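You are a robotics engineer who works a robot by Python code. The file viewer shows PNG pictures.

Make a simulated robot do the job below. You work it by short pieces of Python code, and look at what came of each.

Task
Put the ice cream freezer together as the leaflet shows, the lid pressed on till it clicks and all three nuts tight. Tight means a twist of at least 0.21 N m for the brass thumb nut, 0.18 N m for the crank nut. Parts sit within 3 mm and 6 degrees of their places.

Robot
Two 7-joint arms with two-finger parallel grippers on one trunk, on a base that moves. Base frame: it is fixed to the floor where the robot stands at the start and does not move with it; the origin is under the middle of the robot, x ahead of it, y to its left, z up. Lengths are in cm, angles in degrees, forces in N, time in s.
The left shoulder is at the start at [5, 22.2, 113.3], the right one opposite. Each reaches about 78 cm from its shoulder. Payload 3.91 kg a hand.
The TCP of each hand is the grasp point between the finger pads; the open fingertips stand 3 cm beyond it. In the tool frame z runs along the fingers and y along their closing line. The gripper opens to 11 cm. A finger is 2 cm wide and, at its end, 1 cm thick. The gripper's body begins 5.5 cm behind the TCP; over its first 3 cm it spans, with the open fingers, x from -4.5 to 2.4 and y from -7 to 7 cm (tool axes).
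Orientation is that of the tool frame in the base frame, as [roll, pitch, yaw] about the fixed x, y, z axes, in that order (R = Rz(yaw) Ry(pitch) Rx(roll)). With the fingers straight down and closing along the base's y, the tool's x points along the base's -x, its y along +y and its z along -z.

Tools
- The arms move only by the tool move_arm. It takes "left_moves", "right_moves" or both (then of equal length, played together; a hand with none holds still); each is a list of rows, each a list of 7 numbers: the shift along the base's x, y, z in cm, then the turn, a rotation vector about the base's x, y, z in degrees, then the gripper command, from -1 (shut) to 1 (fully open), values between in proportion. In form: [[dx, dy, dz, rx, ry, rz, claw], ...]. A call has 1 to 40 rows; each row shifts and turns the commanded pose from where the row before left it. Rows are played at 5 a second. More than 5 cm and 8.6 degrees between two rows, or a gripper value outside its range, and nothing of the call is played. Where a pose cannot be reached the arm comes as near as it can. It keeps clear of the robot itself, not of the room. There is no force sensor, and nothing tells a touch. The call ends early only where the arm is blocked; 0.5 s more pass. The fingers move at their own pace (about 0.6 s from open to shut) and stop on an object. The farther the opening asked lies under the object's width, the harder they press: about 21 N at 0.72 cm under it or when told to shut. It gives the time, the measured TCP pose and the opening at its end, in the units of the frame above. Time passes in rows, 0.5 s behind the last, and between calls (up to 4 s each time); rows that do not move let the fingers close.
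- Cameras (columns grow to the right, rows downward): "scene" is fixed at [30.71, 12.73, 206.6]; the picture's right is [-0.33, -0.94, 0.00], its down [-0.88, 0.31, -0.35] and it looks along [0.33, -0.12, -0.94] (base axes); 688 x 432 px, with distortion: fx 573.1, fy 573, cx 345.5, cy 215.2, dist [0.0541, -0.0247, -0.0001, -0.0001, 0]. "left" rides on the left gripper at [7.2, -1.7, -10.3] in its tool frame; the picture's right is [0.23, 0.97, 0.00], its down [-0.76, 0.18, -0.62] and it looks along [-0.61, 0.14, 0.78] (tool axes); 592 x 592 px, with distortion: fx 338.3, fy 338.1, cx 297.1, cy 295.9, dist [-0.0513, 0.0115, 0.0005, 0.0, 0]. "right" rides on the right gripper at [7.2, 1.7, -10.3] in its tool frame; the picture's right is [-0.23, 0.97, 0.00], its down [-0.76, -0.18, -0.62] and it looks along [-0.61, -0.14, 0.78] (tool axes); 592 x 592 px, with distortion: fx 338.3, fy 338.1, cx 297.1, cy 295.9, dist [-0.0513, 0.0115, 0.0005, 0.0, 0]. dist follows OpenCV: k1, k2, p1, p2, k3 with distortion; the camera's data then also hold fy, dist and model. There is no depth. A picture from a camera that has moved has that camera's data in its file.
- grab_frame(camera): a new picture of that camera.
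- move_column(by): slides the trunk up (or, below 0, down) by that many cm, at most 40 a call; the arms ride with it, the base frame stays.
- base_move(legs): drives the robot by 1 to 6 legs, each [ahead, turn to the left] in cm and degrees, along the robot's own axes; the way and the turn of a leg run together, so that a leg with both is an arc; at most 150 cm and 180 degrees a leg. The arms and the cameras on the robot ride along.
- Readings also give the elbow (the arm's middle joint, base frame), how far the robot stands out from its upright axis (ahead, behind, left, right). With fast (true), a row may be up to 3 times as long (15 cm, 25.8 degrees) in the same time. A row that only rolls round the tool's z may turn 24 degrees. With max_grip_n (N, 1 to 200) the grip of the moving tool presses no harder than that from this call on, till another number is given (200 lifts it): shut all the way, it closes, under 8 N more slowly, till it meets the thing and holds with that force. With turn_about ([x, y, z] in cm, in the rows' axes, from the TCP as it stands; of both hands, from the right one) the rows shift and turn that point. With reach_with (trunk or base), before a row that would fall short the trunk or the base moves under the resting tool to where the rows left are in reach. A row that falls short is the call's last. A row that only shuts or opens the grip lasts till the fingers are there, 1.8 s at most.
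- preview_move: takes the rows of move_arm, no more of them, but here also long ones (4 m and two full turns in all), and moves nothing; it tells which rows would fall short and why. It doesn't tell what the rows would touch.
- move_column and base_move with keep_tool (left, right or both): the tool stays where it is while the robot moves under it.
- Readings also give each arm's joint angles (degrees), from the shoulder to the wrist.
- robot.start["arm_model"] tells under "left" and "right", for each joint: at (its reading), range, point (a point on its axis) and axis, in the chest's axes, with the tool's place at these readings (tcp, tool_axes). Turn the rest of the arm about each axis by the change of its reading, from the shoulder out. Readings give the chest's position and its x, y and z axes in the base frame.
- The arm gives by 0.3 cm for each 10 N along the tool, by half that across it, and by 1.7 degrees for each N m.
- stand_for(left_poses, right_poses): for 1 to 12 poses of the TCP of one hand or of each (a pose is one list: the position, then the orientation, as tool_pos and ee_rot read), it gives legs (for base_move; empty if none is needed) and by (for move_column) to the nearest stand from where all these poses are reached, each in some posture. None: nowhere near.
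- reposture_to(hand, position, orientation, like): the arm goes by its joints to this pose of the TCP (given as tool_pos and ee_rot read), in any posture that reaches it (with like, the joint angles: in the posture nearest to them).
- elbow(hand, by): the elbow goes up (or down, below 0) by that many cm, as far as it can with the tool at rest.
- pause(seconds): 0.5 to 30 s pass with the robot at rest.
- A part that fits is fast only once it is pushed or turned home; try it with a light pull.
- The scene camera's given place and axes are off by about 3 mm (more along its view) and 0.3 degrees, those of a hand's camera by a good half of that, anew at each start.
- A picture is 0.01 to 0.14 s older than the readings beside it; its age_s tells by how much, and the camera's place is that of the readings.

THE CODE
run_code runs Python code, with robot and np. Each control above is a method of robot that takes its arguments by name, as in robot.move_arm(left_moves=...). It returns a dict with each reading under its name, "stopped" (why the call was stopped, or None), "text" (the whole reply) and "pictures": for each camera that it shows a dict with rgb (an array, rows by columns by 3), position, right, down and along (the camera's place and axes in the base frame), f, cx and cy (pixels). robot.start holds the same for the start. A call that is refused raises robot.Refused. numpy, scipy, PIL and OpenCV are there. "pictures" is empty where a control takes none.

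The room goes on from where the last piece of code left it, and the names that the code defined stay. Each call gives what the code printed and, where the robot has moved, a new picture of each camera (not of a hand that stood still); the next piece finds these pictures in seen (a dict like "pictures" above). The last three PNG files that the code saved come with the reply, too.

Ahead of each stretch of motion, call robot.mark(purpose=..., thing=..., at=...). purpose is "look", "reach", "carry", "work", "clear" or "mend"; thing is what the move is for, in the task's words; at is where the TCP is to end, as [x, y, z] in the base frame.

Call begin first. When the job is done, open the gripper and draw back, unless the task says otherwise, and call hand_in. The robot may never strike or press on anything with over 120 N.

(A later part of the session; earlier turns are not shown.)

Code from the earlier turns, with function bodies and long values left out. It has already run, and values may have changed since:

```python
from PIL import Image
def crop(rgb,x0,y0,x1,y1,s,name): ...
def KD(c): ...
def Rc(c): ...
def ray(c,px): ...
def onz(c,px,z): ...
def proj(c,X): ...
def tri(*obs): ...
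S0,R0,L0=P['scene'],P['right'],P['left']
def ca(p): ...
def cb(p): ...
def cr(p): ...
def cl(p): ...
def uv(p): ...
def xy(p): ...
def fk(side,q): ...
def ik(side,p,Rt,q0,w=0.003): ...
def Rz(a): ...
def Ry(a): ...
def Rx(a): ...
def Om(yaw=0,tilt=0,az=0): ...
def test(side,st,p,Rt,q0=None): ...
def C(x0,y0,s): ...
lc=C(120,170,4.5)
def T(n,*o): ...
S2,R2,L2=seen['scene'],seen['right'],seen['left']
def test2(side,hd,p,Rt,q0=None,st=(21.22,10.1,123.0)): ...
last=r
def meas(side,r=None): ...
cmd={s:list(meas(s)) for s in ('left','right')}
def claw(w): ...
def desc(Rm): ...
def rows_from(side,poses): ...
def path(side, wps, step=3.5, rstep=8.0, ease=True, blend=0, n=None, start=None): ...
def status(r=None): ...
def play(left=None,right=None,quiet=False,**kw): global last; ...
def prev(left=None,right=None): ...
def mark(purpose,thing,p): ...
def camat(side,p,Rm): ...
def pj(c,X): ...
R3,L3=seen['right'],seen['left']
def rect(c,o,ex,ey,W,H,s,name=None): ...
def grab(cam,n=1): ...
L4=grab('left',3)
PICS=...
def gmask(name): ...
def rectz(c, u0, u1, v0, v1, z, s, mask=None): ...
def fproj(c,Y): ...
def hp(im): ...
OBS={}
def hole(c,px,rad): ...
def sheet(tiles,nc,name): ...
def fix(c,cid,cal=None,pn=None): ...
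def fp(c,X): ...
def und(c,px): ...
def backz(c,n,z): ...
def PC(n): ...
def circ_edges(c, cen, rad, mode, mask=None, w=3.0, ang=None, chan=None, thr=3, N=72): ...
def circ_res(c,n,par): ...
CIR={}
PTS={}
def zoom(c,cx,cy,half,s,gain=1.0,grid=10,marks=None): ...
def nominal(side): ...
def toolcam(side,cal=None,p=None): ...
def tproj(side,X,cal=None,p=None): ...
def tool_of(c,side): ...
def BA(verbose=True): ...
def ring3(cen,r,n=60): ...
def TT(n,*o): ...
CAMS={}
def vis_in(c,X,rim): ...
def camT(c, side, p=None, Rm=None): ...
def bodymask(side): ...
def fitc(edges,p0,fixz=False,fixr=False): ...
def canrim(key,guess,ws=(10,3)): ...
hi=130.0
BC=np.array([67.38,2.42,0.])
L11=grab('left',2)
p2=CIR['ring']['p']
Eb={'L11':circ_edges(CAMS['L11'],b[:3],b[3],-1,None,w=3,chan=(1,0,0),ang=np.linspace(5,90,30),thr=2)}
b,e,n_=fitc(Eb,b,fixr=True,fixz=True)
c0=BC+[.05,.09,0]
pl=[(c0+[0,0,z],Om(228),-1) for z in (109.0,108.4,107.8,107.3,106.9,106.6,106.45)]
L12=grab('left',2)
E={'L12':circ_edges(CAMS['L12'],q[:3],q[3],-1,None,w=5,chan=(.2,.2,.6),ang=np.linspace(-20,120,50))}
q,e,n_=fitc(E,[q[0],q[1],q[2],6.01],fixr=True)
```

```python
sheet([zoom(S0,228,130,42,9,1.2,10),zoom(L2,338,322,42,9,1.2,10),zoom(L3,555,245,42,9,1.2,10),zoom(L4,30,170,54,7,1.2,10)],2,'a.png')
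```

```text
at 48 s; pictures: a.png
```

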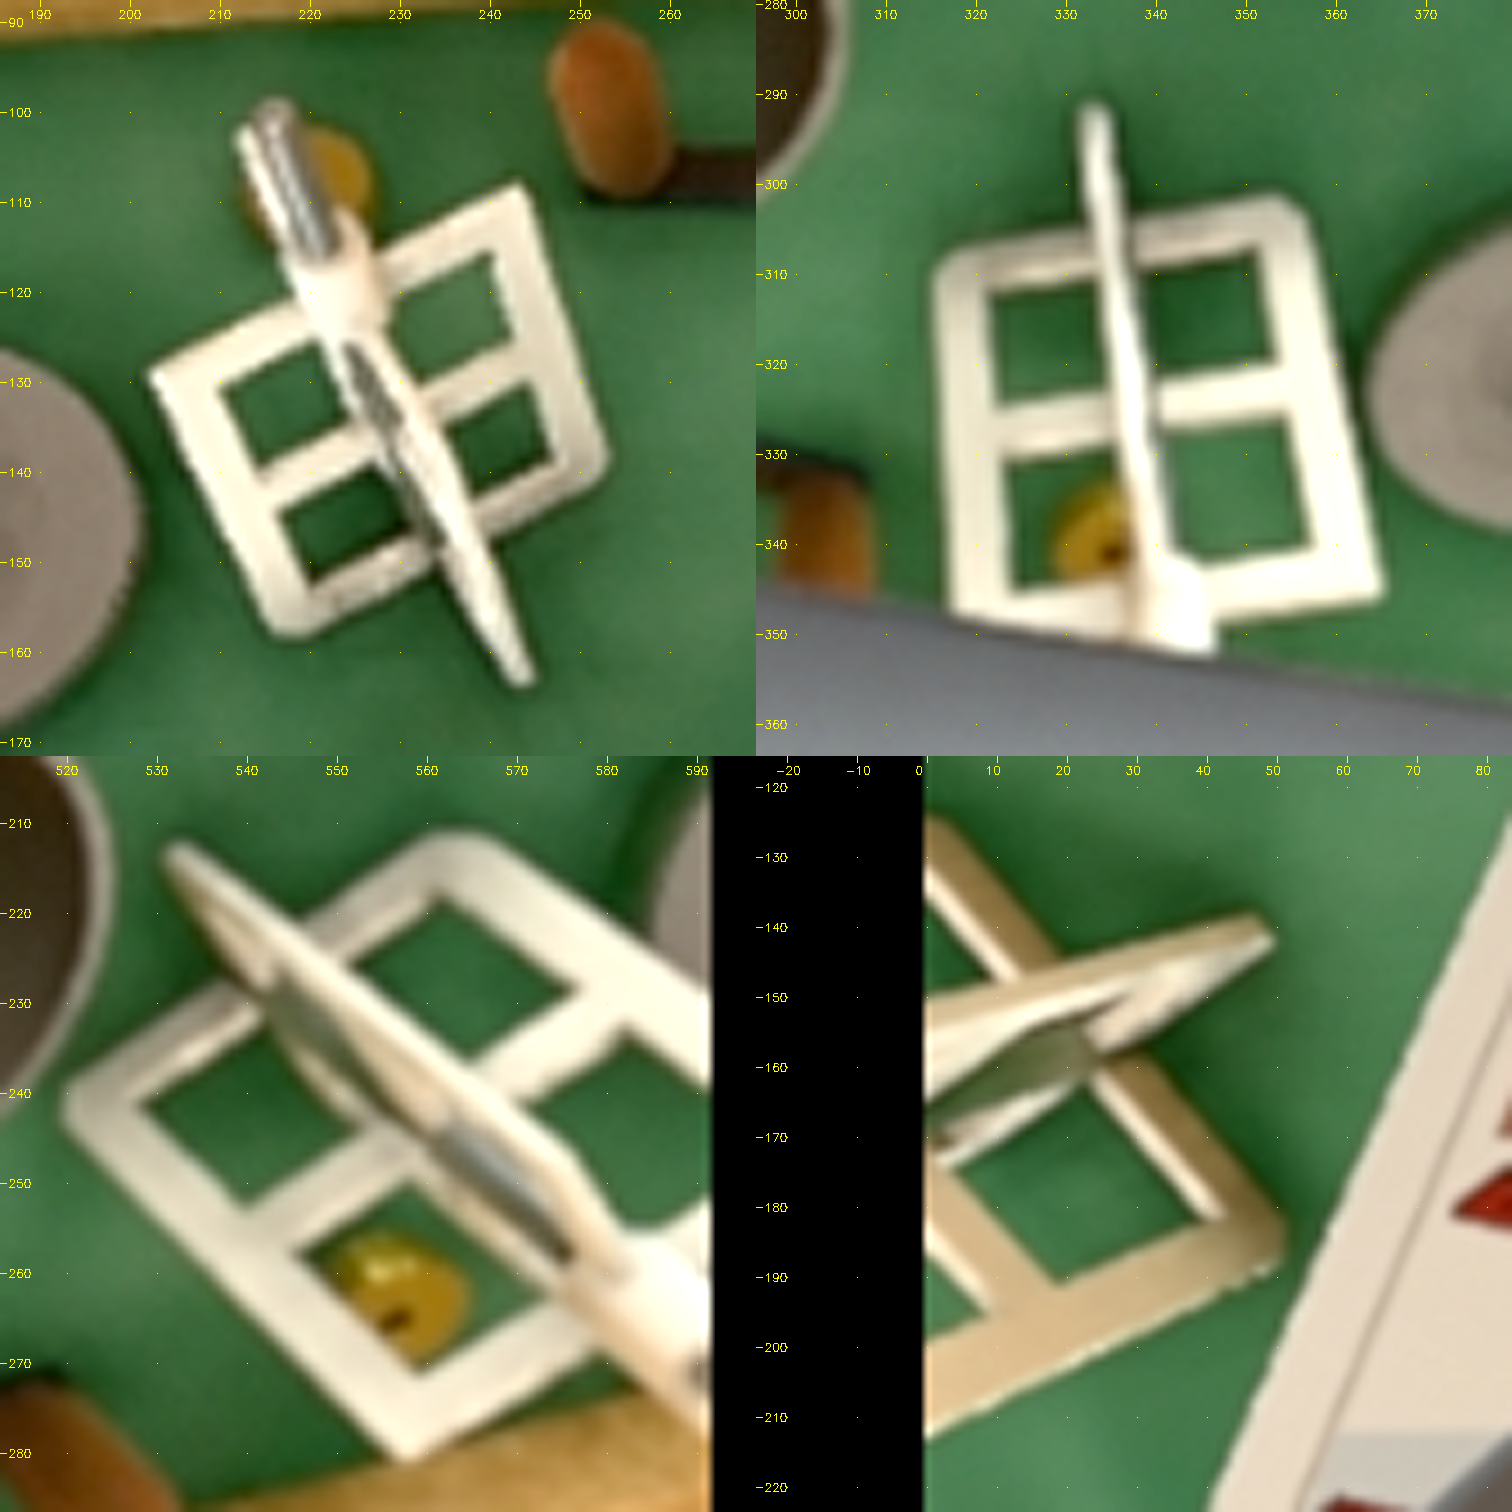

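```python
A=TT('top L',('S0',(202,129)),('L2',(365.3,346)))
B=TT('top R',('S0',(243.5,108)),('L2',(317.5,348.5)),('L3',(558,281)))
A2=TT('win L',('S0',(209.6,130.3)),('L2',(357.6,340.3)))
B2=TT('win R',('S0',(240,115.5)),('L2',(324.3,345.5)),('L3',(559,271)))
A3=TT('winb L',('S0',(220,152.5)),('L2',(351.3,306.8)),('L3',(561.3,217.8)))
B3=TT('winb R',('S0',(247,138.5)),('L2',(321.3,312)),('L3',(527.5,241.3)))
print((A+B)/2,(A2+B2)/2,(A3+B3)/2,np.linalg.norm(A-B),np.degrees(np.arctan2(*(A-B)[1::-1])))
TT('brass2',('L2',(335,341)),('L3',(556.5,265)))
cS=PC('S0')
for z in (108,110,112,114,116): print(z,'shaft top',backz(cS,und(cS,[(215.8,101.5)]),z),'collar top',backz(cS,und(cS,[(221.3,114.5)]),z))
TT('lid hole',('S0',ca((194,379))),('L1',lc((748,768))),('L2',(390.3,326.3)))
TT('crank hole',('S0',ca((740,204))),('L1',lc((208,649))),('L2',(268,326)))
```

```text
top L [ 83.7   42.28 106.24] [[-0.0, 0.0], [-0.1, 0.0]]
top R [ 87.91  34.18 105.51] [[-0.1, 1.0], [0.6, 2.5], [-2.3, -1.2]]
win L [ 84.32  41.21 104.41] [[-0.1, 0.1], [-0.1, 0.0]]
win R [ 86.96  35.11 104.69] [[-0.4, 0.1], [-0.5, -0.0], [0.2, -0.0]]
winb L [84.54 41.29 94.04] [[-0.2, 0.2], [-0.2, -0.1], [0.0, 0.3]]
winb R [87.37 35.3  94.22] [[0.0, -0.0], [0.0, -0.1], [0.1, 0.1]]
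[ 85.81  38.23 105.87] [ 85.64  38.16 104.55] [85.95 38.3  94.13] 9.159771066318386 117.45552270357487
brass2 [94.98 40.81 94.72] [[0.0, -0.1], [0.0, 0.1]]
108 shaft top [[ 88.54  39.13 108.  ]] collar top [[ 85.55  38.12 108.  ]]
110 shaft top [[ 87.28  38.73 110.  ]] collar top [[ 84.35  37.75 110.  ]]
112 shaft top [[ 86.02  38.33 112.  ]] collar top [[ 83.15  37.37 112.  ]]
114 shaft top [[ 84.76  37.93 114.  ]] collar top [[ 81.95  36.99 114.  ]]
116 shaft top [[ 83.5   37.53 116.  ]] collar top [[ 80.75  36.61 116.  ]]
lid hole [86.45 50.82 96.04] [[-0.1, 0.2], [0.2, 0.0], [-0.4, 0.2]]
crank hole [94.95 24.55 93.86] [[0.1, 0.2], [0.7, -0.2], [-0.5, 0.6]]
at 48 s; pictures: none, as the robot has not moved
```

```python
mark("clear","can",c0+[0,0,115])
pl=[(c0+[0,0,106.85],Om(228),-1),(c0+[0,0,106.85],Om(228),1)]
st=(c0+[0,0,106.85],Om(228),1)
pre=np.array([85.8,38.25,117.5])
pl+=path('left',[(c0+[0,0,114.5],None,1)],step=2.6,start=st,ease=False)
pl2=path('left',[((67.8,3.5,120),None,.6),((73.5,24,122),None,claw(4.5)),((84.3,36.8,120.5),None,claw(4.5)),(pre,None,claw(4.5))],step=3.6,blend=.8,start=(c0+[0,0,114.5],Om(228),1))
r=play(left=pl,quiet=True)
if not r['stopped']:
    mark("reach","dasher",pre)
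    r=play(left=pl2)
L13=grab('left',2); CAMS['L13']=camT(L13,'left')
print(tool_of(L13,'left')[0],desc(tool_of(L13,'left')[1]))
Image.fromarray(zoom(L13,298,170,150,4.5,1.0,20,fp(CAMS['L13'],[(85.8,38.25,112.3),(85.8,38.25,107.6)]))).save('a.png')
```

```text
left p [ 85.73  38.12 117.41] ori (-132.4, 0.2, -16.0) w 4.53 err [-0.07 -0.13 -0.09] [-0.1 -0.2 -0.4] q [142.8, 78.0, -128.4, 66.0, -86.5, 106.1, 67.5]
right p [ 38.51 -11.98 136.49] ori (-34.9, 0.1, 55.0) w 10.99 err [0.11 0.05 0.06] [0. 0. 0.] q [132.3, 26.1, -72.0, 97.5, -42.6, 115.3, -90.9]
t 53.2 chest [ 21.26  10.05 122.82] stopped None
[ 85.89  38.25 117.45] (-132.4, 0.3, -35.0)
at 53 s; pictures: scene, left, a.png
```

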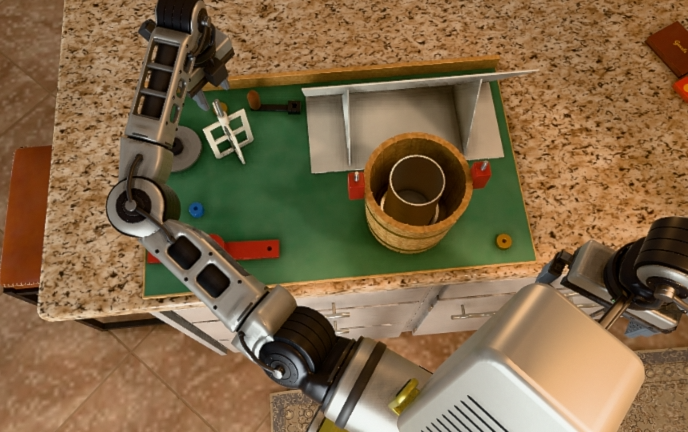

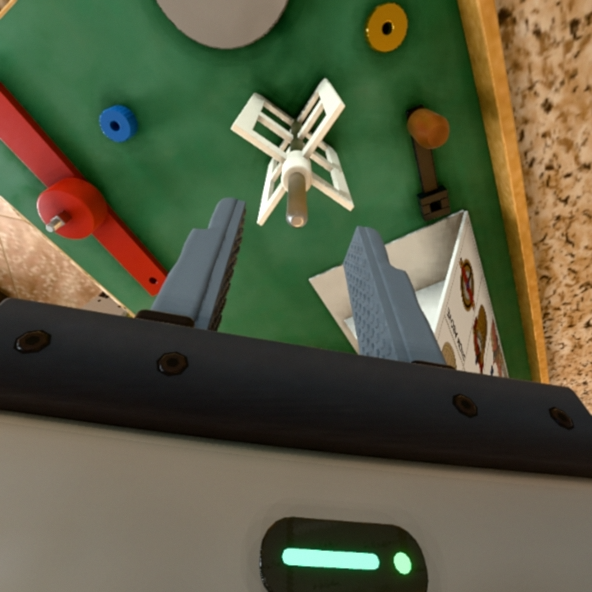

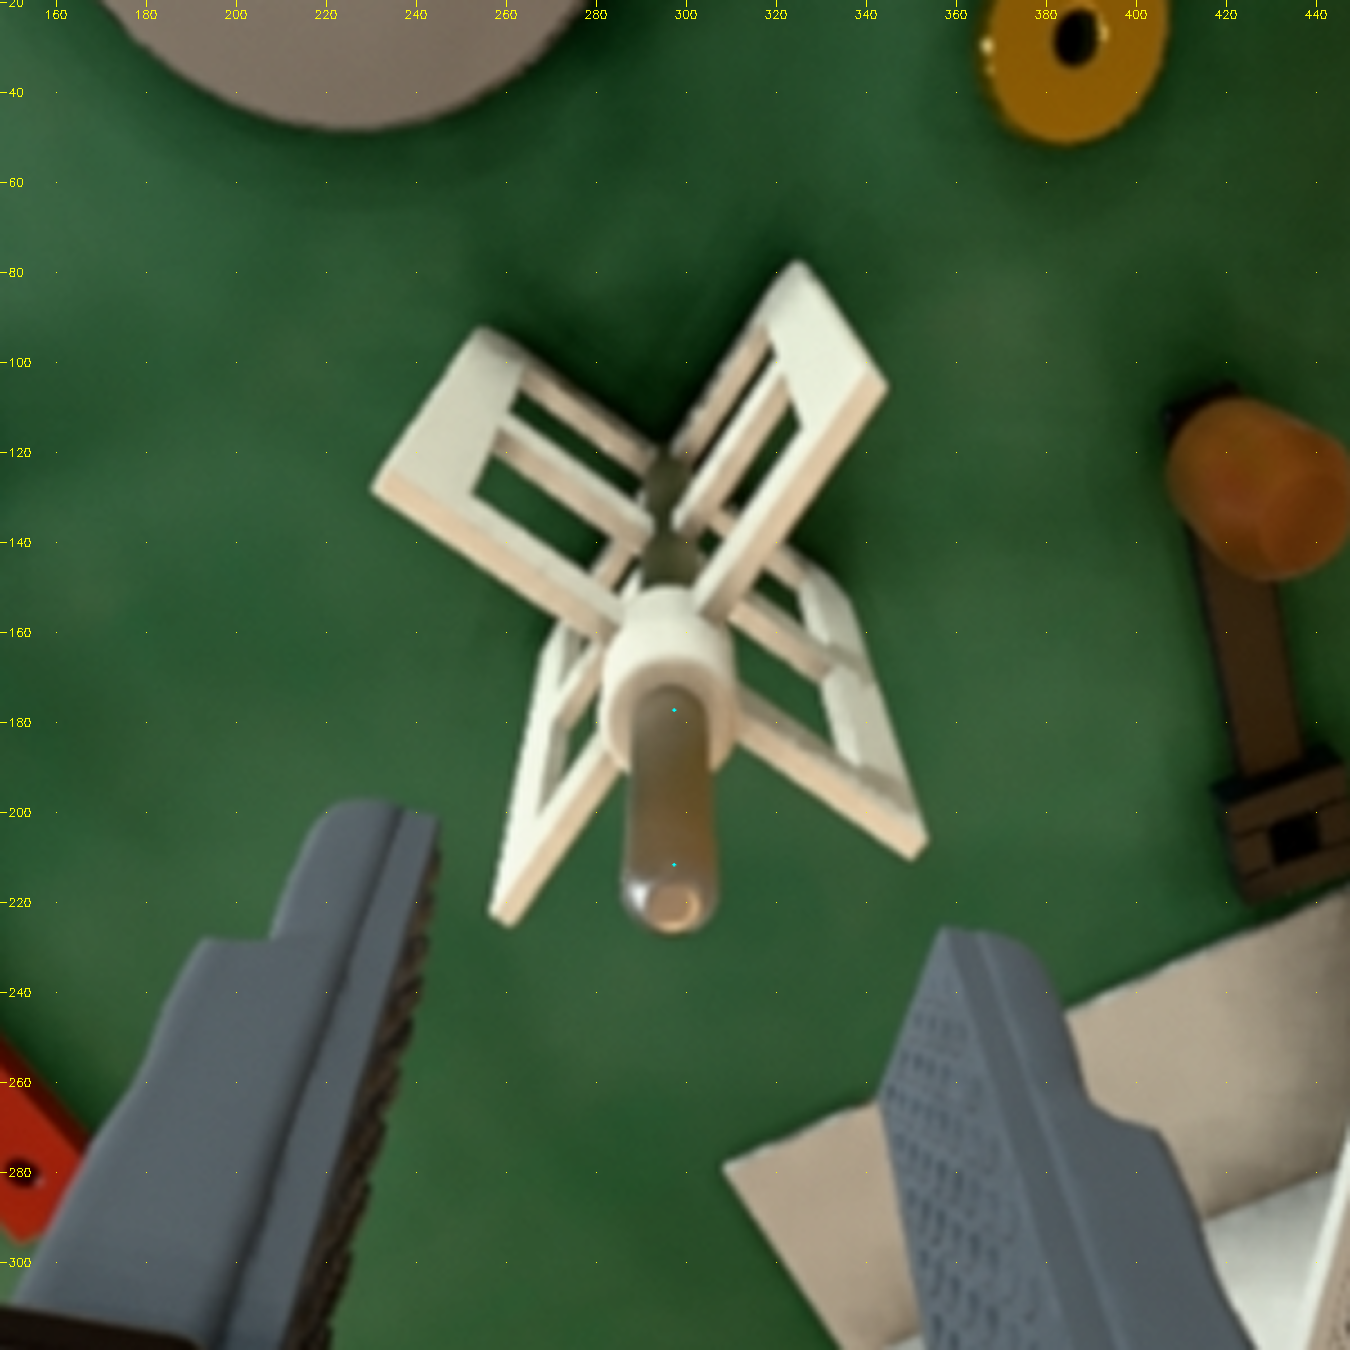

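```python
PICS['L13']=(L13,'left')
OBS['blue']['L13']=hole(L13,(115,126),5); OBS['barR']['L13']=hole(L13,(152,280),3.5)
OBS['nut2']={'L13':hole(L13,(386.5,28),6.5),'L2':hole(L2,(335,341),1.8),'L3':hole(L3,(556.5,265),2)}
OBS['mdL']={'S0':np.array((202.3,129.3)),'L2':np.array((365.3,346)),'L13':np.array((231.3,126.5))}
OBS['mtip']={'S0':np.array((215.8,101.3)),'L13':np.array((297,220.5))}
CIR['rimin']['s']=.5
BA()
c=PC('L13'); zt=PTS['mdL'][2]
X=backz(c,und(c,[(231.3,126.5),(343.3,104),(352.2,208.3),(258.5,223.8)]),zt); print(X,X.mean(0),np.linalg.norm(X-X.mean(0),axis=1))
for z in (107.5,108,108.5): print(backz(c,und(c,[(296,180)]),z))
c2=CAMS['L13']; X2=backz(c2,und(c2,[(231.3,126.5),(343.3,104),(352.2,208.3),(258.5,223.8)]),zt); print('rel cmd',X2.mean(0))
S13=grab('scene',2); CAMS['S13']=fix(S13,'scene'); cc=np.array([67.38,2.42,110.37,4.88])
E={'S13':circ_edges(CAMS['S13'],cc[:3],cc[3],'ridge',None,w=2.5,chan=(.4,.3,.3))}; print('can in bucket',fitc(E,cc,fixz=True))
```

```text
S0 49 0.1; L0 1 0.0; L1 7 0.1; L2 11 0.13; L3 6 0.05; L4 3 0.07; L5 1 0.04; R0 5 0.04; R1 24 0.04; R2 15 0.06; R3 14 0.05; L13 5 0.09; can S0 72 0.1; can L1 48 0.1; can L2 72 0.13; can L3 58 0.07; can L5 72 0.22; can R1 50 0.12; rimin S0 71 0.22; rimin R1 55 0.3; rimin R2 52 0.34; rimin L3 62 0.27; rimin L5 11 0.33; rimin L4 26 0.25; rimin L2 43 0.32; rimin R3 19 0.23; ring S0 48 0.07; ring R1 41 0.08; ring R2 42 0.06; ring L3 45 0.1; ring L4 34 0.12; ring L5 21 0.39; 
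scene [ 0.18 -0.11 -0.11  0.37  0.03  0.39] sd [0.07 0.05 0.05 0.09 0.14 0.14]
left [ 0.04  0.09 -0.01  0.04  0.01  1.06] sd [0.05 0.04 0.05 0.03 0.07 0.09]
right [ 0.19 -0.13  0.13 -0.12  0.05  0.18] sd [0.05 0.05 0.05 0.04 0.08 0.09]
counter z 91.68062621098323 finger [0.96 2.99] nom {'left': array([  7.21,  -1.71, -10.44]), 'right': array([  7.19,   1.6 , -10.31])} cost 167.94278107149086 pn rms [0.04 0.05 0.02 0.02 0.04 0.04]
nut1 [ 59.09 -16.06  94.26]
barR [62.05 31.81 93.79]
barL [63.12 54.37 93.88]
blue [71.93 46.48 94.69]
nut2 [95.5  41.07 94.21]
mdL [ 83.79  42.22 106.13]
mtip [ 85.73  38.05 112.74]
can [ 71.26  22.17 108.89   4.9 ]
rimin [ 67.41   2.43 109.92   8.73]
ring [67.38  2.41 95.66  6.05]
[[ 83.8   42.22 106.13]
 [ 89.86  40.12 106.13]
 [ 87.79  34.21 106.13]
 [ 81.79  36.31 106.13]] [ 85.81  38.22 106.13] [4.48 4.48 4.46 4.45]
[[ 85.72  38.1  107.5 ]]
[[ 85.81  38.25 108.  ]]
[[ 85.89  38.41 108.5 ]]
rel cmd [ 85.72  38.24 106.13]
can in bucket (array([ 67.4 ,   2.54, 110.37,   4.88]), 0.1, 74)
at 53 s; pictures: none, as the robot has not moved
```

```python
g=np.array([85.76,38.24,111.4])
mark("reach","dasher",g)
pl=path('left',[(g,None,claw(3.0))],step=2.2)
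pl+=[(g,Om(228),-1),(g,Om(228),-1)]
r=play(left=pl,quiet=True)
print(last['left_grip_width'])
if 0.6<last['left_grip_width']<1.4:
    mark("carry","dasher",(67.4,2.48,113.2))
    r=play(left=[(g+[0,0,z],Om(228),-1) for z in (.3,.9,1.8,2.8,3.6,4)])
L14=grab('left',2); CAMS['L14']=camT(L14,'left')
Image.fromarray(zoom(L14,298,200,150,4.5,1.0,20)).save('a.png')
hi=135.3
pl=path('left',[((83,35,122),None,-1),((73,24.5,hi),None,-1),((68,5,hi),None,-1),((67.4,2.48,hi-2),None,-1),((67.4,2.48,130),None,-1)],step=2.6,blend=1.0)
print(len(pl)); r_=prev(left=pl)
```

```text
0.97
left p [ 85.9   38.13 115.53] ori (-132.1, 0.1, -42.0) w 0.97 err [ 0.14 -0.11  0.13] [-0.1 -0.1 -0.1] q [139.1, 79.8, -126.1, 67.9, -87.6, 104.4, 68.5]
right p [ 38.52 -11.96 136.49] ori (-34.9, 0.1, 55.0) w 10.99 err [0.12 0.07 0.06] [0. 0. 0.] q [132.3, 26.1, -72.0, 97.5, -42.6, 115.3, -90.9]
t 56.7 chest [ 21.25  10.07 122.82] stopped None
23
left hand would fall short: row 10 (row 10: joint 1, 6 at its end (1 is at the shoulder); short by 1.7 cm and 0.0 degrees; another posture of the arm reaches the last pose; with reach_with the robot looks for a place from which the rows are in reach)
at 57 s; pictures: scene, left, a.png
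```

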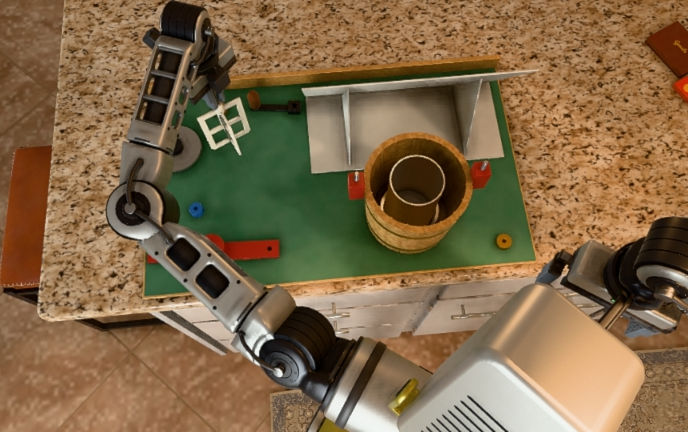

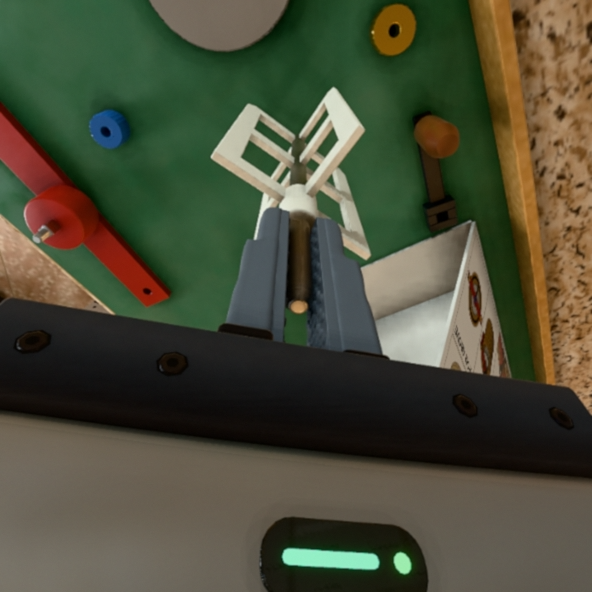

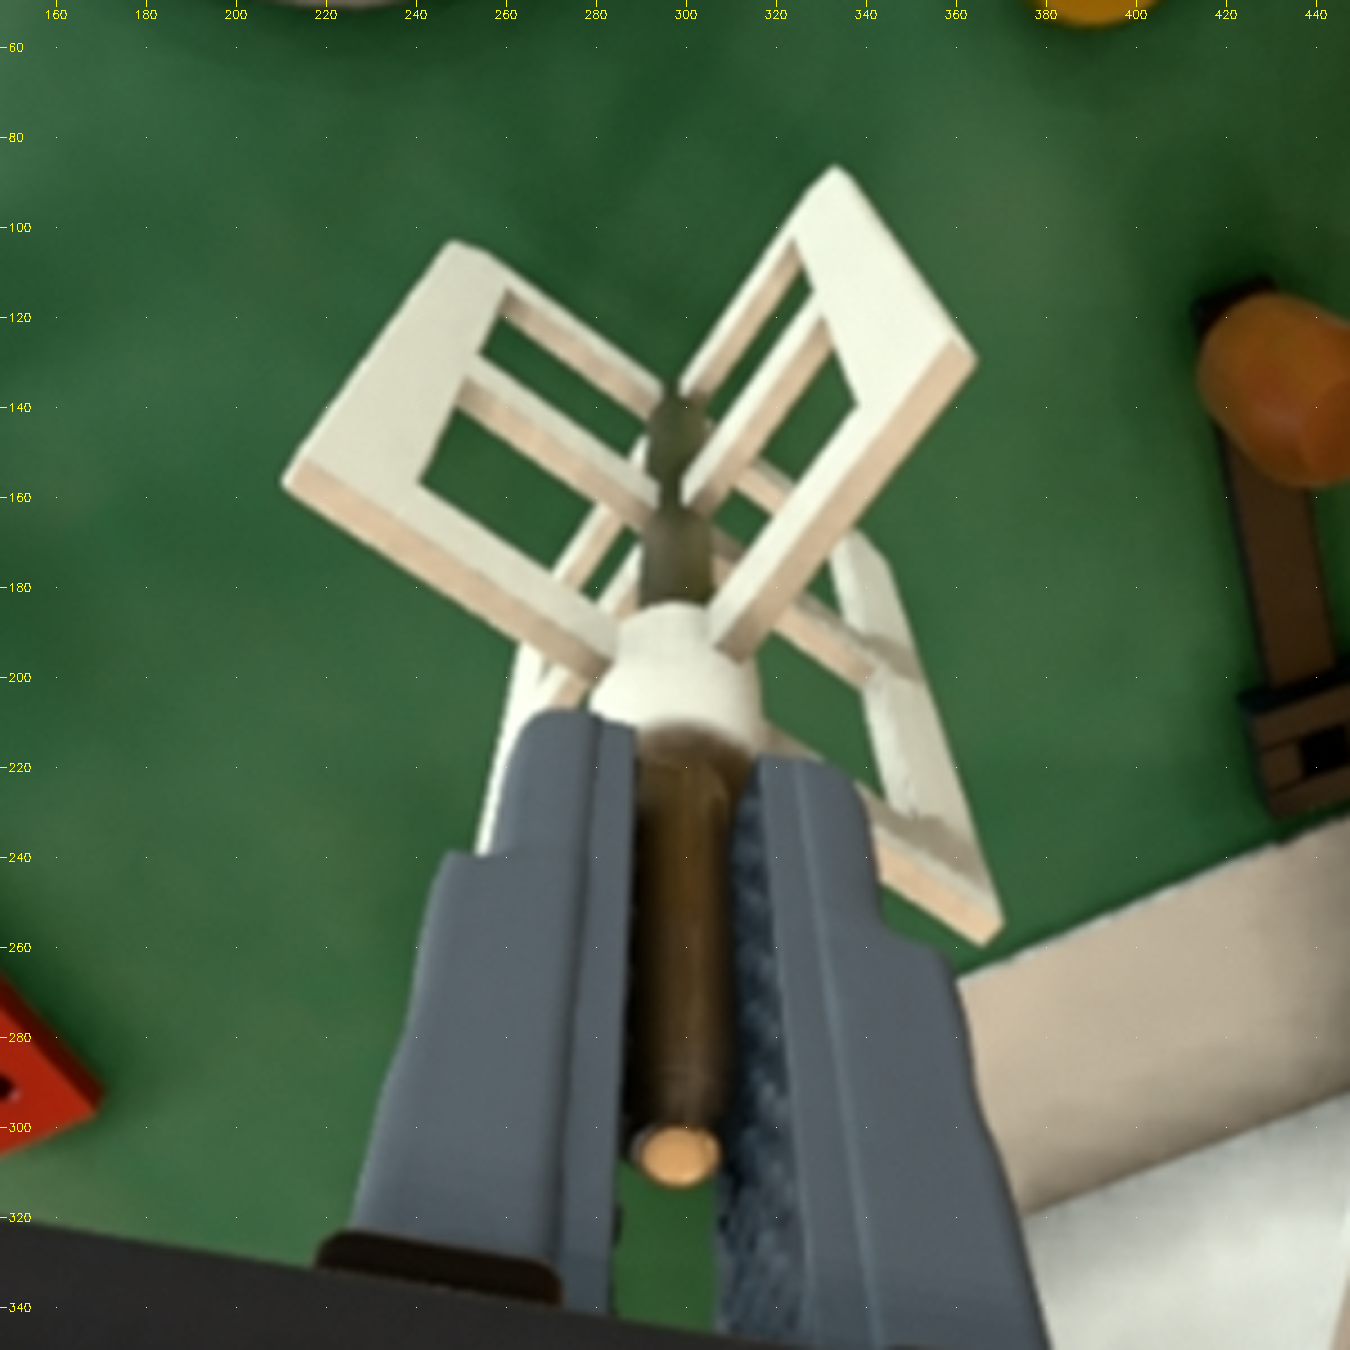

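```python
c=CAMS['L13']; d=CAMS['L14']
a1=backz(c,und(c,[(231.3,126.5),(343.3,104),(352.2,208.3)]),106.13); a2=backz(d,und(d,[(212.5,153.8),(362,127.3),(368.2,257)]),110.13); print(a2-a1)
b1=backz(c,und(c,[(254.5,92.3),(324.8,77.5)]),93.4); b2=backz(d,und(d,[(248.5,103),(333.3,86.5)]),97.4); print(b2-b1)
print(backz(d,und(d,[(298.5,306.5)]),116.8),cmd['left'][0])
cL=PC('L13'); print('board corner',TT('bc',('S0',cb((52,217))),('L13',(467,210))), TT('gusset top',('S0',cb((262,226))),('L5',(553,165))))
for hi in (132.5,131.5):
    pl=path('left',[((83.5,36,120),None,-1),((75.5,25,hi-1),Om(243),-1),((74.8,19,hi),Om(246),-1),((74.5,9,hi),Om(246),-1),((68.5,3.2,hi-1),Om(232),-1),((67.4,2.48,129.7),Om(228),-1)],step=2.6,blend=0.8)
    print(len(pl)); r_=prev(left=pl)
```

```text
[[0.2  0.06 4.  ]
 [0.07 0.   4.  ]
 [0.01 0.   4.  ]]
[[ 0.16 -0.05  4.  ]
 [ 0.14 -0.12  4.  ]]
[[ 85.69  38.03 116.8 ]] [ 85.76  38.24 115.4 ]
bc [97.75 22.86 95.34] [[-0.9, 2.4], [5.7, 1.2]]
gusset top [ 85.27  13.54 112.96] [[-0.3, 2.1], [8.1, -0.6]]
board corner [97.75 22.86 95.34] [ 85.27  13.54 112.96]
21
every row is in reach
21
every row is in reach
at 57 s; pictures: scene
```

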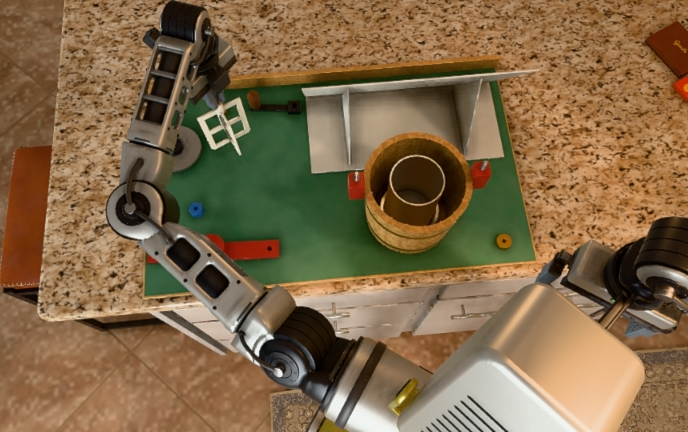

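```python
TT('board top corner',('S0',cb((52,217))),('L5',(547,62)),(CAMS['L10'],(488,42)))
TT('gusset foot',('L5',(392,138)),(CAMS['L10'],(382,121)),(CAMS['L6'],(457,188)))
c=PC('L5')
for px in [(480,153),(560,167)]:
    o,dd=ray(c,px); o=uv(o); dd=uv(dd); print('gusset edge at v=13',o+dd*(13-o[1])/dd[1])
TT('bracket corner',('L5',(327.3,303)),('S0',(349.6,171.5)))
TT('bracket corner',('L5',(277,298)),('S0',(350.5,187)))
for p_ in pl: print(p_[0],round(p_[0][2]-18.5,1),desc(p_[1])[0])
```

```text
board top corner [ 82.17  21.99 120.09] [[-0.3, 0.9], [2.9, 1.4], [2.0, -1.2]]
gusset foot [79.38 13.8  93.94] [[-0.7, -0.3], [1.3, -0.4], [-1.3, 1.2]]
gusset edge at v=13 [ 83.55  13.   105.72]
gusset edge at v=13 [ 85.47  13.   112.37]
bracket corner [ 68.98  14.21 114.2 ] [[-10.5, -4.4], [2.9, -3.3]]
bracket corner [ 66.03  14.87 112.73] [[0.5, 0.2], [-0.2, 0.1]]
[ 85.25  37.74 116.43] 97.9 -132.0
[ 84.24  36.73 118.48] 100.0 -132.0
[ 83.17  35.5  120.35] 101.8 -131.4
[ 82.02  33.97 121.94] 103.4 -129.2
[ 80.86  32.36 123.47] 105.0 -127.0
[ 79.69  30.76 125.  ] 106.5 -124.9
[ 78.52  29.16 126.53] 108.0 -122.7
[ 77.36  27.55 128.06] 109.6 -120.5
[ 76.22  25.92 129.56] 111.1 -118.3
[ 75.45  23.94 130.59] 112.1 -116.5
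[ 75.1   21.54 131.08] 112.6 -115.3
[ 74.86  19.08 131.4 ] 112.9 -114.0
[ 74.73  16.59 131.5 ] 113.0 -114.0
[ 74.65  14.08 131.5 ] 113.0 -114.0
[ 74.58  11.58 131.5 ] 113.0 -114.0
[ 74.13   9.24 131.44] 112.9 -114.0
[ 72.77   7.32 131.21] 112.7 -118.0
[ 70.98   5.6  130.91] 112.4 -122.2
[ 69.19   3.91 130.54] 112.0 -126.4
[ 67.94   2.83 130.09] 111.6 -130.0
[ 67.4    2.48 129.7 ] 111.2 -132.0
at 57 s; pictures: none, as the robot has not moved
```

```python
hi=132.3
pl=path('left',[((83.5,36,120),None,-1),((75.7,25.5,hi-1),Om(243),-1),((75.1,19,hi),Om(246),-1),((74.8,9,hi),Om(246),-1),((68.5,3.2,hi-1),Om(232),-1),((67.33,2.52,129.7),Om(228),-1)],step=2.5,blend=0.8)
mark("carry","dasher",(67.4,2.48,113.2))
r=play(left=pl)
L15=grab('left',2); CAMS['L15']=camT(L15,'left'); d=CAMS['L15']
cc=np.array([67.4,2.5,110.37,4.88])
for w in (5,2.5):
    E={'L15':circ_edges(d,cc[:3],cc[3],'ridge',None,w=w,chan=(.4,.3,.3),ang=np.linspace(-60,180,80))}; cc,e,n_=fitc(E,cc,fixz=True,fixr=True)
print('can',cc,e,n_)
Image.fromarray(zoom(L15,298,160,110,6,1.2,20,fp(d,ring3(cc,cc[3])))).save('a.png')
```

```text
left p [ 67.32   2.46 129.65] ori (-132.2, 0.1, -132.0) w 0.97 err [-0.01 -0.06 -0.05] [-0.1  0.1 -0.2] q [142.9, 36.7, -117.3, 87.3, -50.1, 100.3, 126.7]
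right p [ 38.5  -11.98 136.48] ori (-34.9, 0.1, 55.0) w 10.99 err [0.1  0.05 0.05] [0. 0. 0.] q [132.2, 26.2, -72.0, 97.8, -42.6, 115.1, -90.8]
t 61.6 chest [ 21.19  10.17 122.9 ] stopped None
can [ 67.46   2.48 110.37   4.88] 0.2 72
at 62 s; pictures: scene, left, a.png
```

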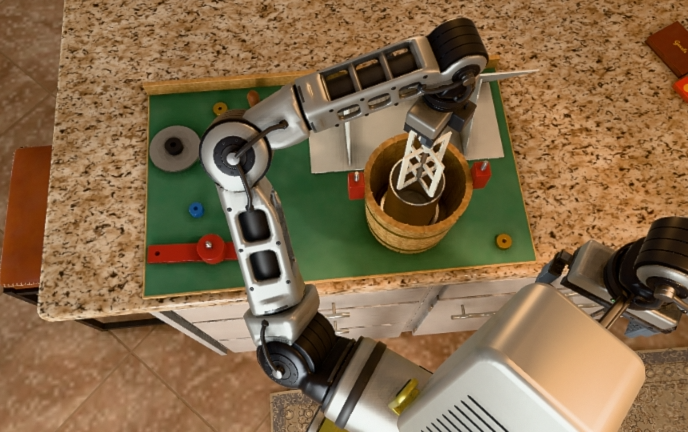

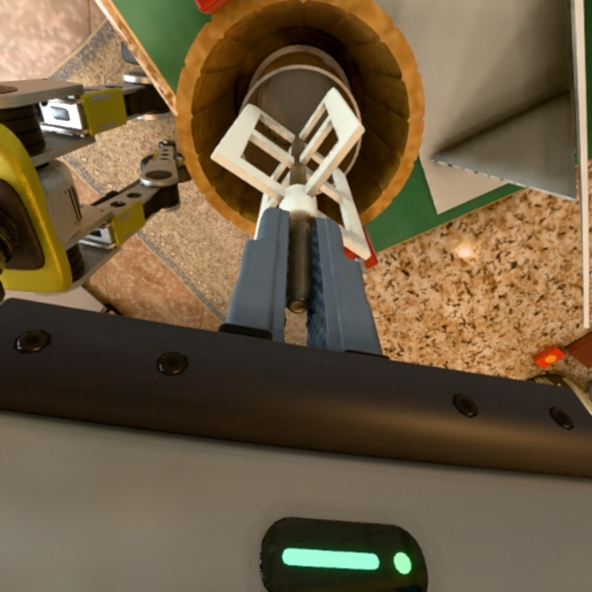

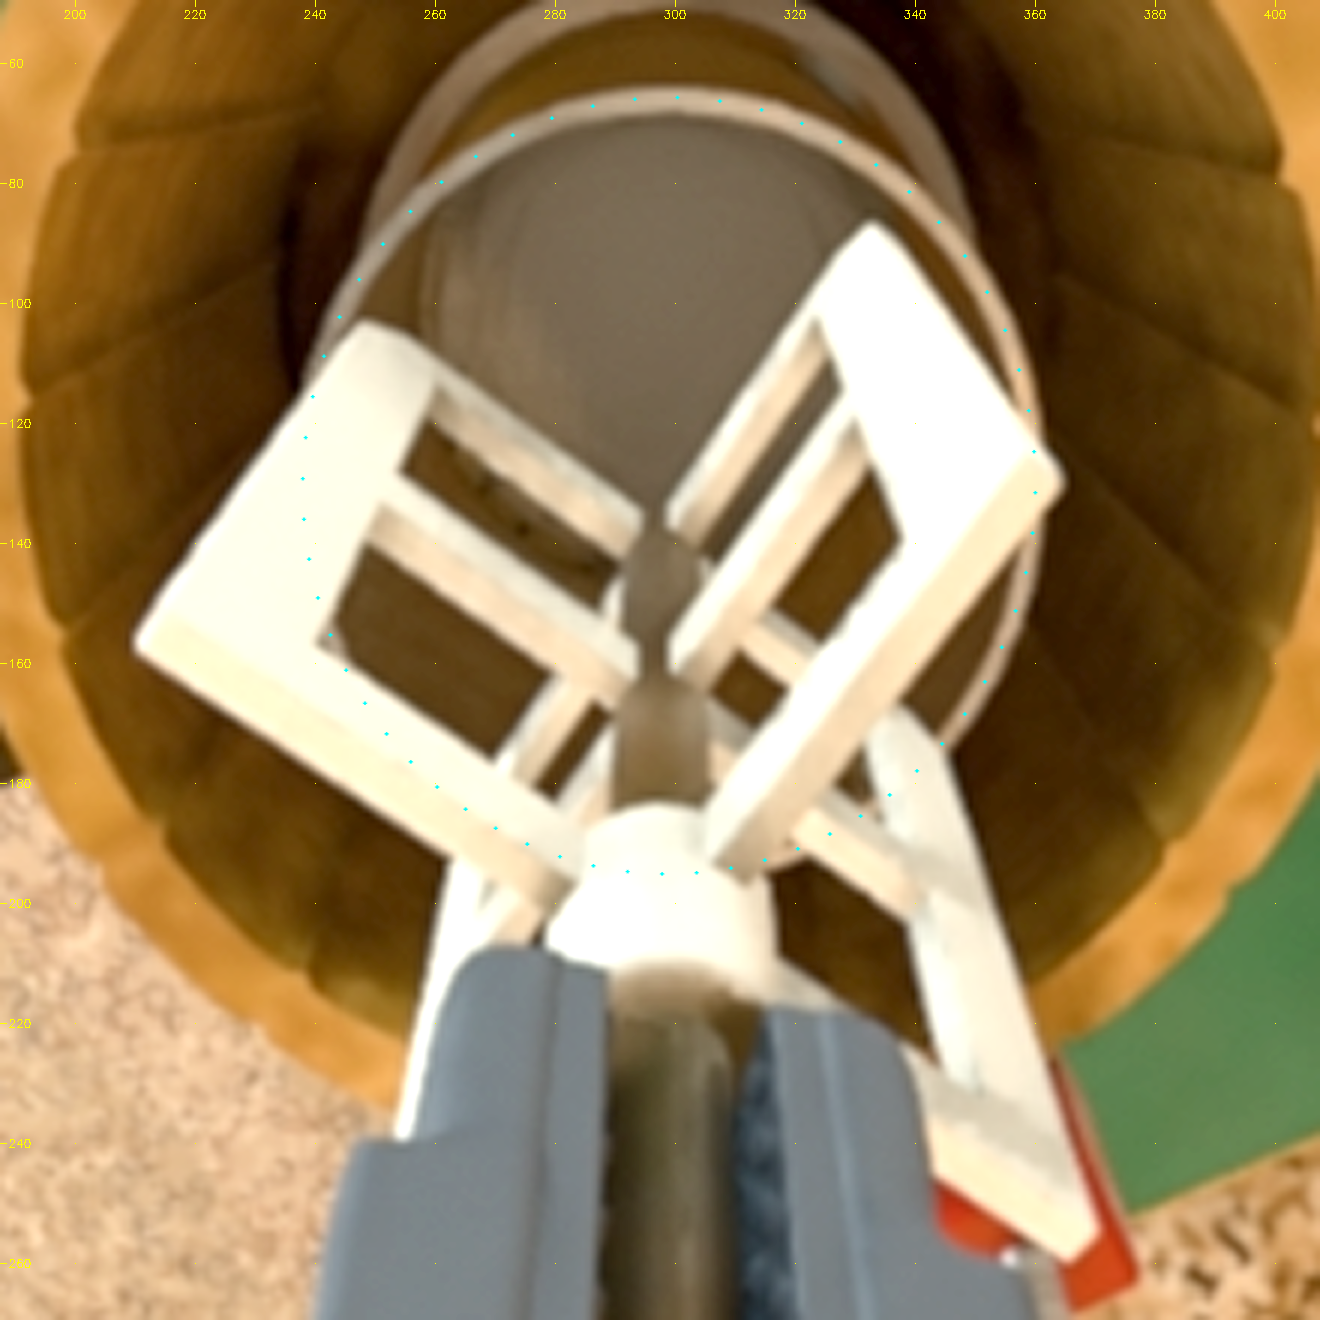

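```python
c1=np.array([67.37,2.54,0])
pl=path('left',[(c1+[0,0,127.5],None,-1)],step=1.0,ease=False)
pl+=path('left',[(c1+[0,0,114.2],None,-1)],step=2.2,start=(c1+[0,0,127.5],Om(228),-1),ease=False)
pl+=[(c1+[0,0,z],Om(228),-1) for z in (113.5,113.2,113.05)]
r=play(left=pl)
L16=grab('left',2); CAMS['L16']=camT(L16,'left'); d=CAMS['L16']
print(tool_of(L16,'left')[0])
cc=np.array([67.4,2.5,110.37,4.76])
for w in (8,2.5):
    E={'L16':circ_edges(d,cc[:3],cc[3],1,bodymask('left'),w=w,chan=(.4,.3,.3),ang=np.linspace(-50,170,80))}; cc,e,n_=fitc(E,cc,fixr=True)
print('can',cc,e,n_)
Image.fromarray(zoom(L16,298,220,170,4,1.2,20,fp(d,ring3(cc,cc[3])))).save('a.png')
```

```text
left p [ 67.41   2.53 113.19] ori (-132.2, 0.1, -132.0) w 0.97 err [ 0.04 -0.01  0.14] [-0.1  0.1 -0.2] q [131.0, 42.8, -125.2, 106.2, -63.1, 78.4, 134.1]
right p [ 38.49 -11.96 136.49] ori (-34.9, 0.1, 55.0) w 10.99 err [0.09 0.06 0.06] [0. 0. 0.] q [132.1, 26.3, -72.0, 97.9, -42.6, 115.0, -90.8]
t 64.3 chest [ 21.18  10.19 122.95] stopped None
[ 67.3    2.55 113.25]
can [ 67.43   2.52 110.18   4.76] 0.1 82
at 64 s; pictures: scene, left, a.png
```

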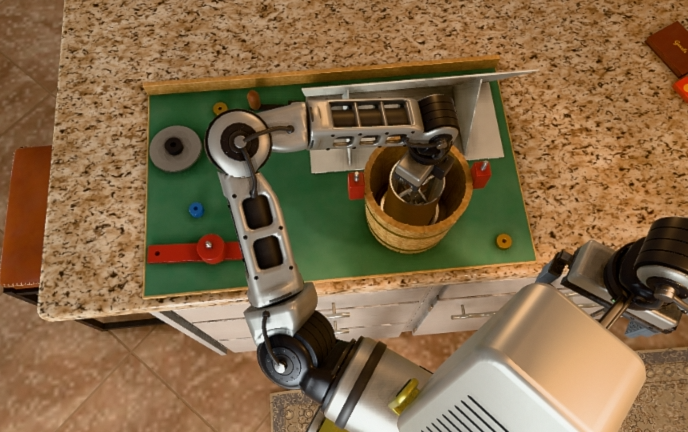

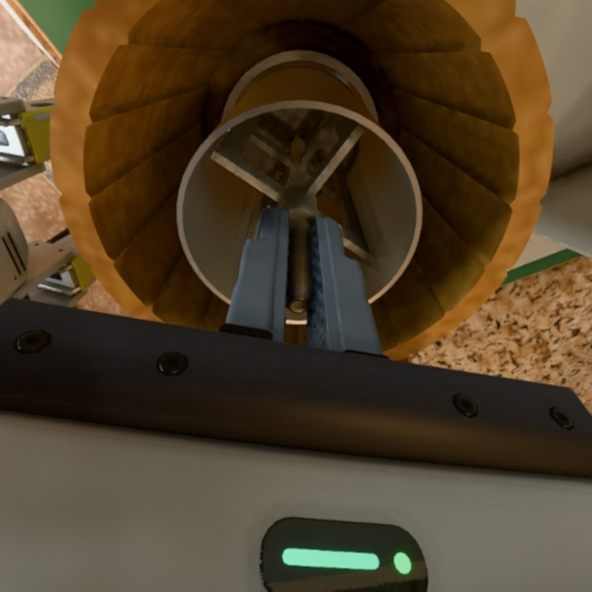

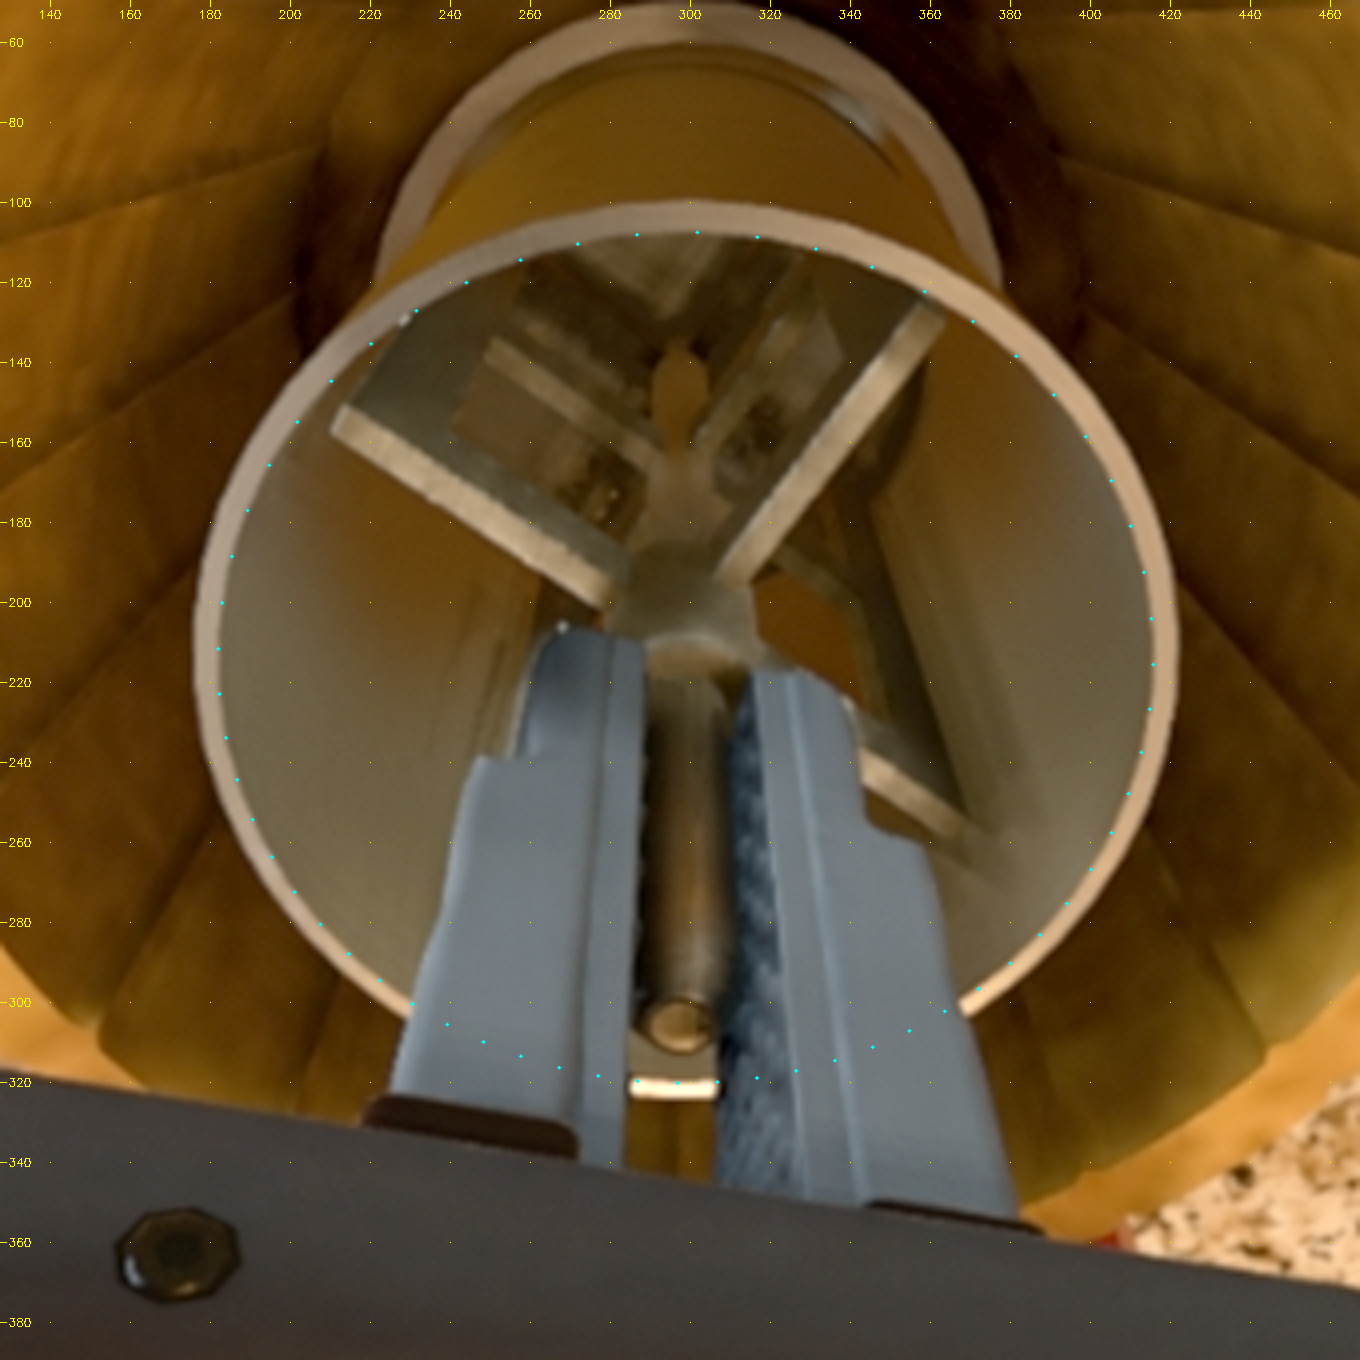

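```python
mark("clear","dasher",c1+[0,0,119.5])
pl=[(c1+[0,0,113.2],Om(228),-1),(c1+[0,0,113.2],Om(228),claw(3.5))]
pl+=path('left',[(c1+[0,0,119.5],None,claw(5))],step=2.6,start=(c1+[0,0,113.2],Om(228),claw(3.5)))
r=play(left=pl)
L17=grab('left',2); CAMS['L17']=camT(L17,'left')
pre=np.array([86.45,50.82,104.0])
if not r['stopped']:
    mark("reach","lid",pre)
    r=play(left=path('left',[((72,20,120.5),None,claw(6)),((76,33,117),None,claw(6)),((85.5,49.5,108),None,claw(6)),(pre,None,claw(6))],step=3.8,blend=1))
L18=grab('left',2); CAMS['L18']=camT(L18,'left'); S18=grab('scene',3); CAMS['S18']=fix(S18,'scene')
Image.fromarray(zoom(L17,298,190,150,4.5,1.2,20)).save('a.png')
Image.fromarray(zoom(L18,298,190,150,4.5,1.5,20)).save('b.png')
```

```text
left p [ 67.39   2.42 119.64] ori (-132.3, 0.1, 48.0) w 4.94 err [ 0.02 -0.12  0.14] [ 0.1 -0.1 -0.3] q [136.8, 41.1, -122.5, 100.5, -56.8, 86.4, 130.9]
right p [ 38.49 -11.97 136.49] ori (-34.9, 0.1, 55.0) w 10.99 err [0.09 0.05 0.06] [0. 0. 0.] q [132.2, 26.2, -72.0, 97.9, -42.6, 115.1, -90.8]
t 66.4 chest [ 21.18  10.18 122.94] stopped None
left p [ 86.44  50.8  103.76] ori (-132.4, 0.2, 48.0) w 5.97 err [-0.01 -0.02 -0.24] [ 0.1 -0.1 -0.4] q [88.5, 87.4, -88.3, 50.5, -90.2, 90.0, 45.7]
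right p [ 38.5  -11.98 136.49] ori (-34.9, 0.1, 55.0) w 10.99 err [0.1  0.05 0.06] [0. 0. 0.] q [132.1, 26.2, -71.9, 97.8, -42.7, 115.2, -90.7]
t 71.8 chest [ 21.19  10.18 122.88] stopped None
at 72 s; pictures: scene, left, a.png, b.png
```

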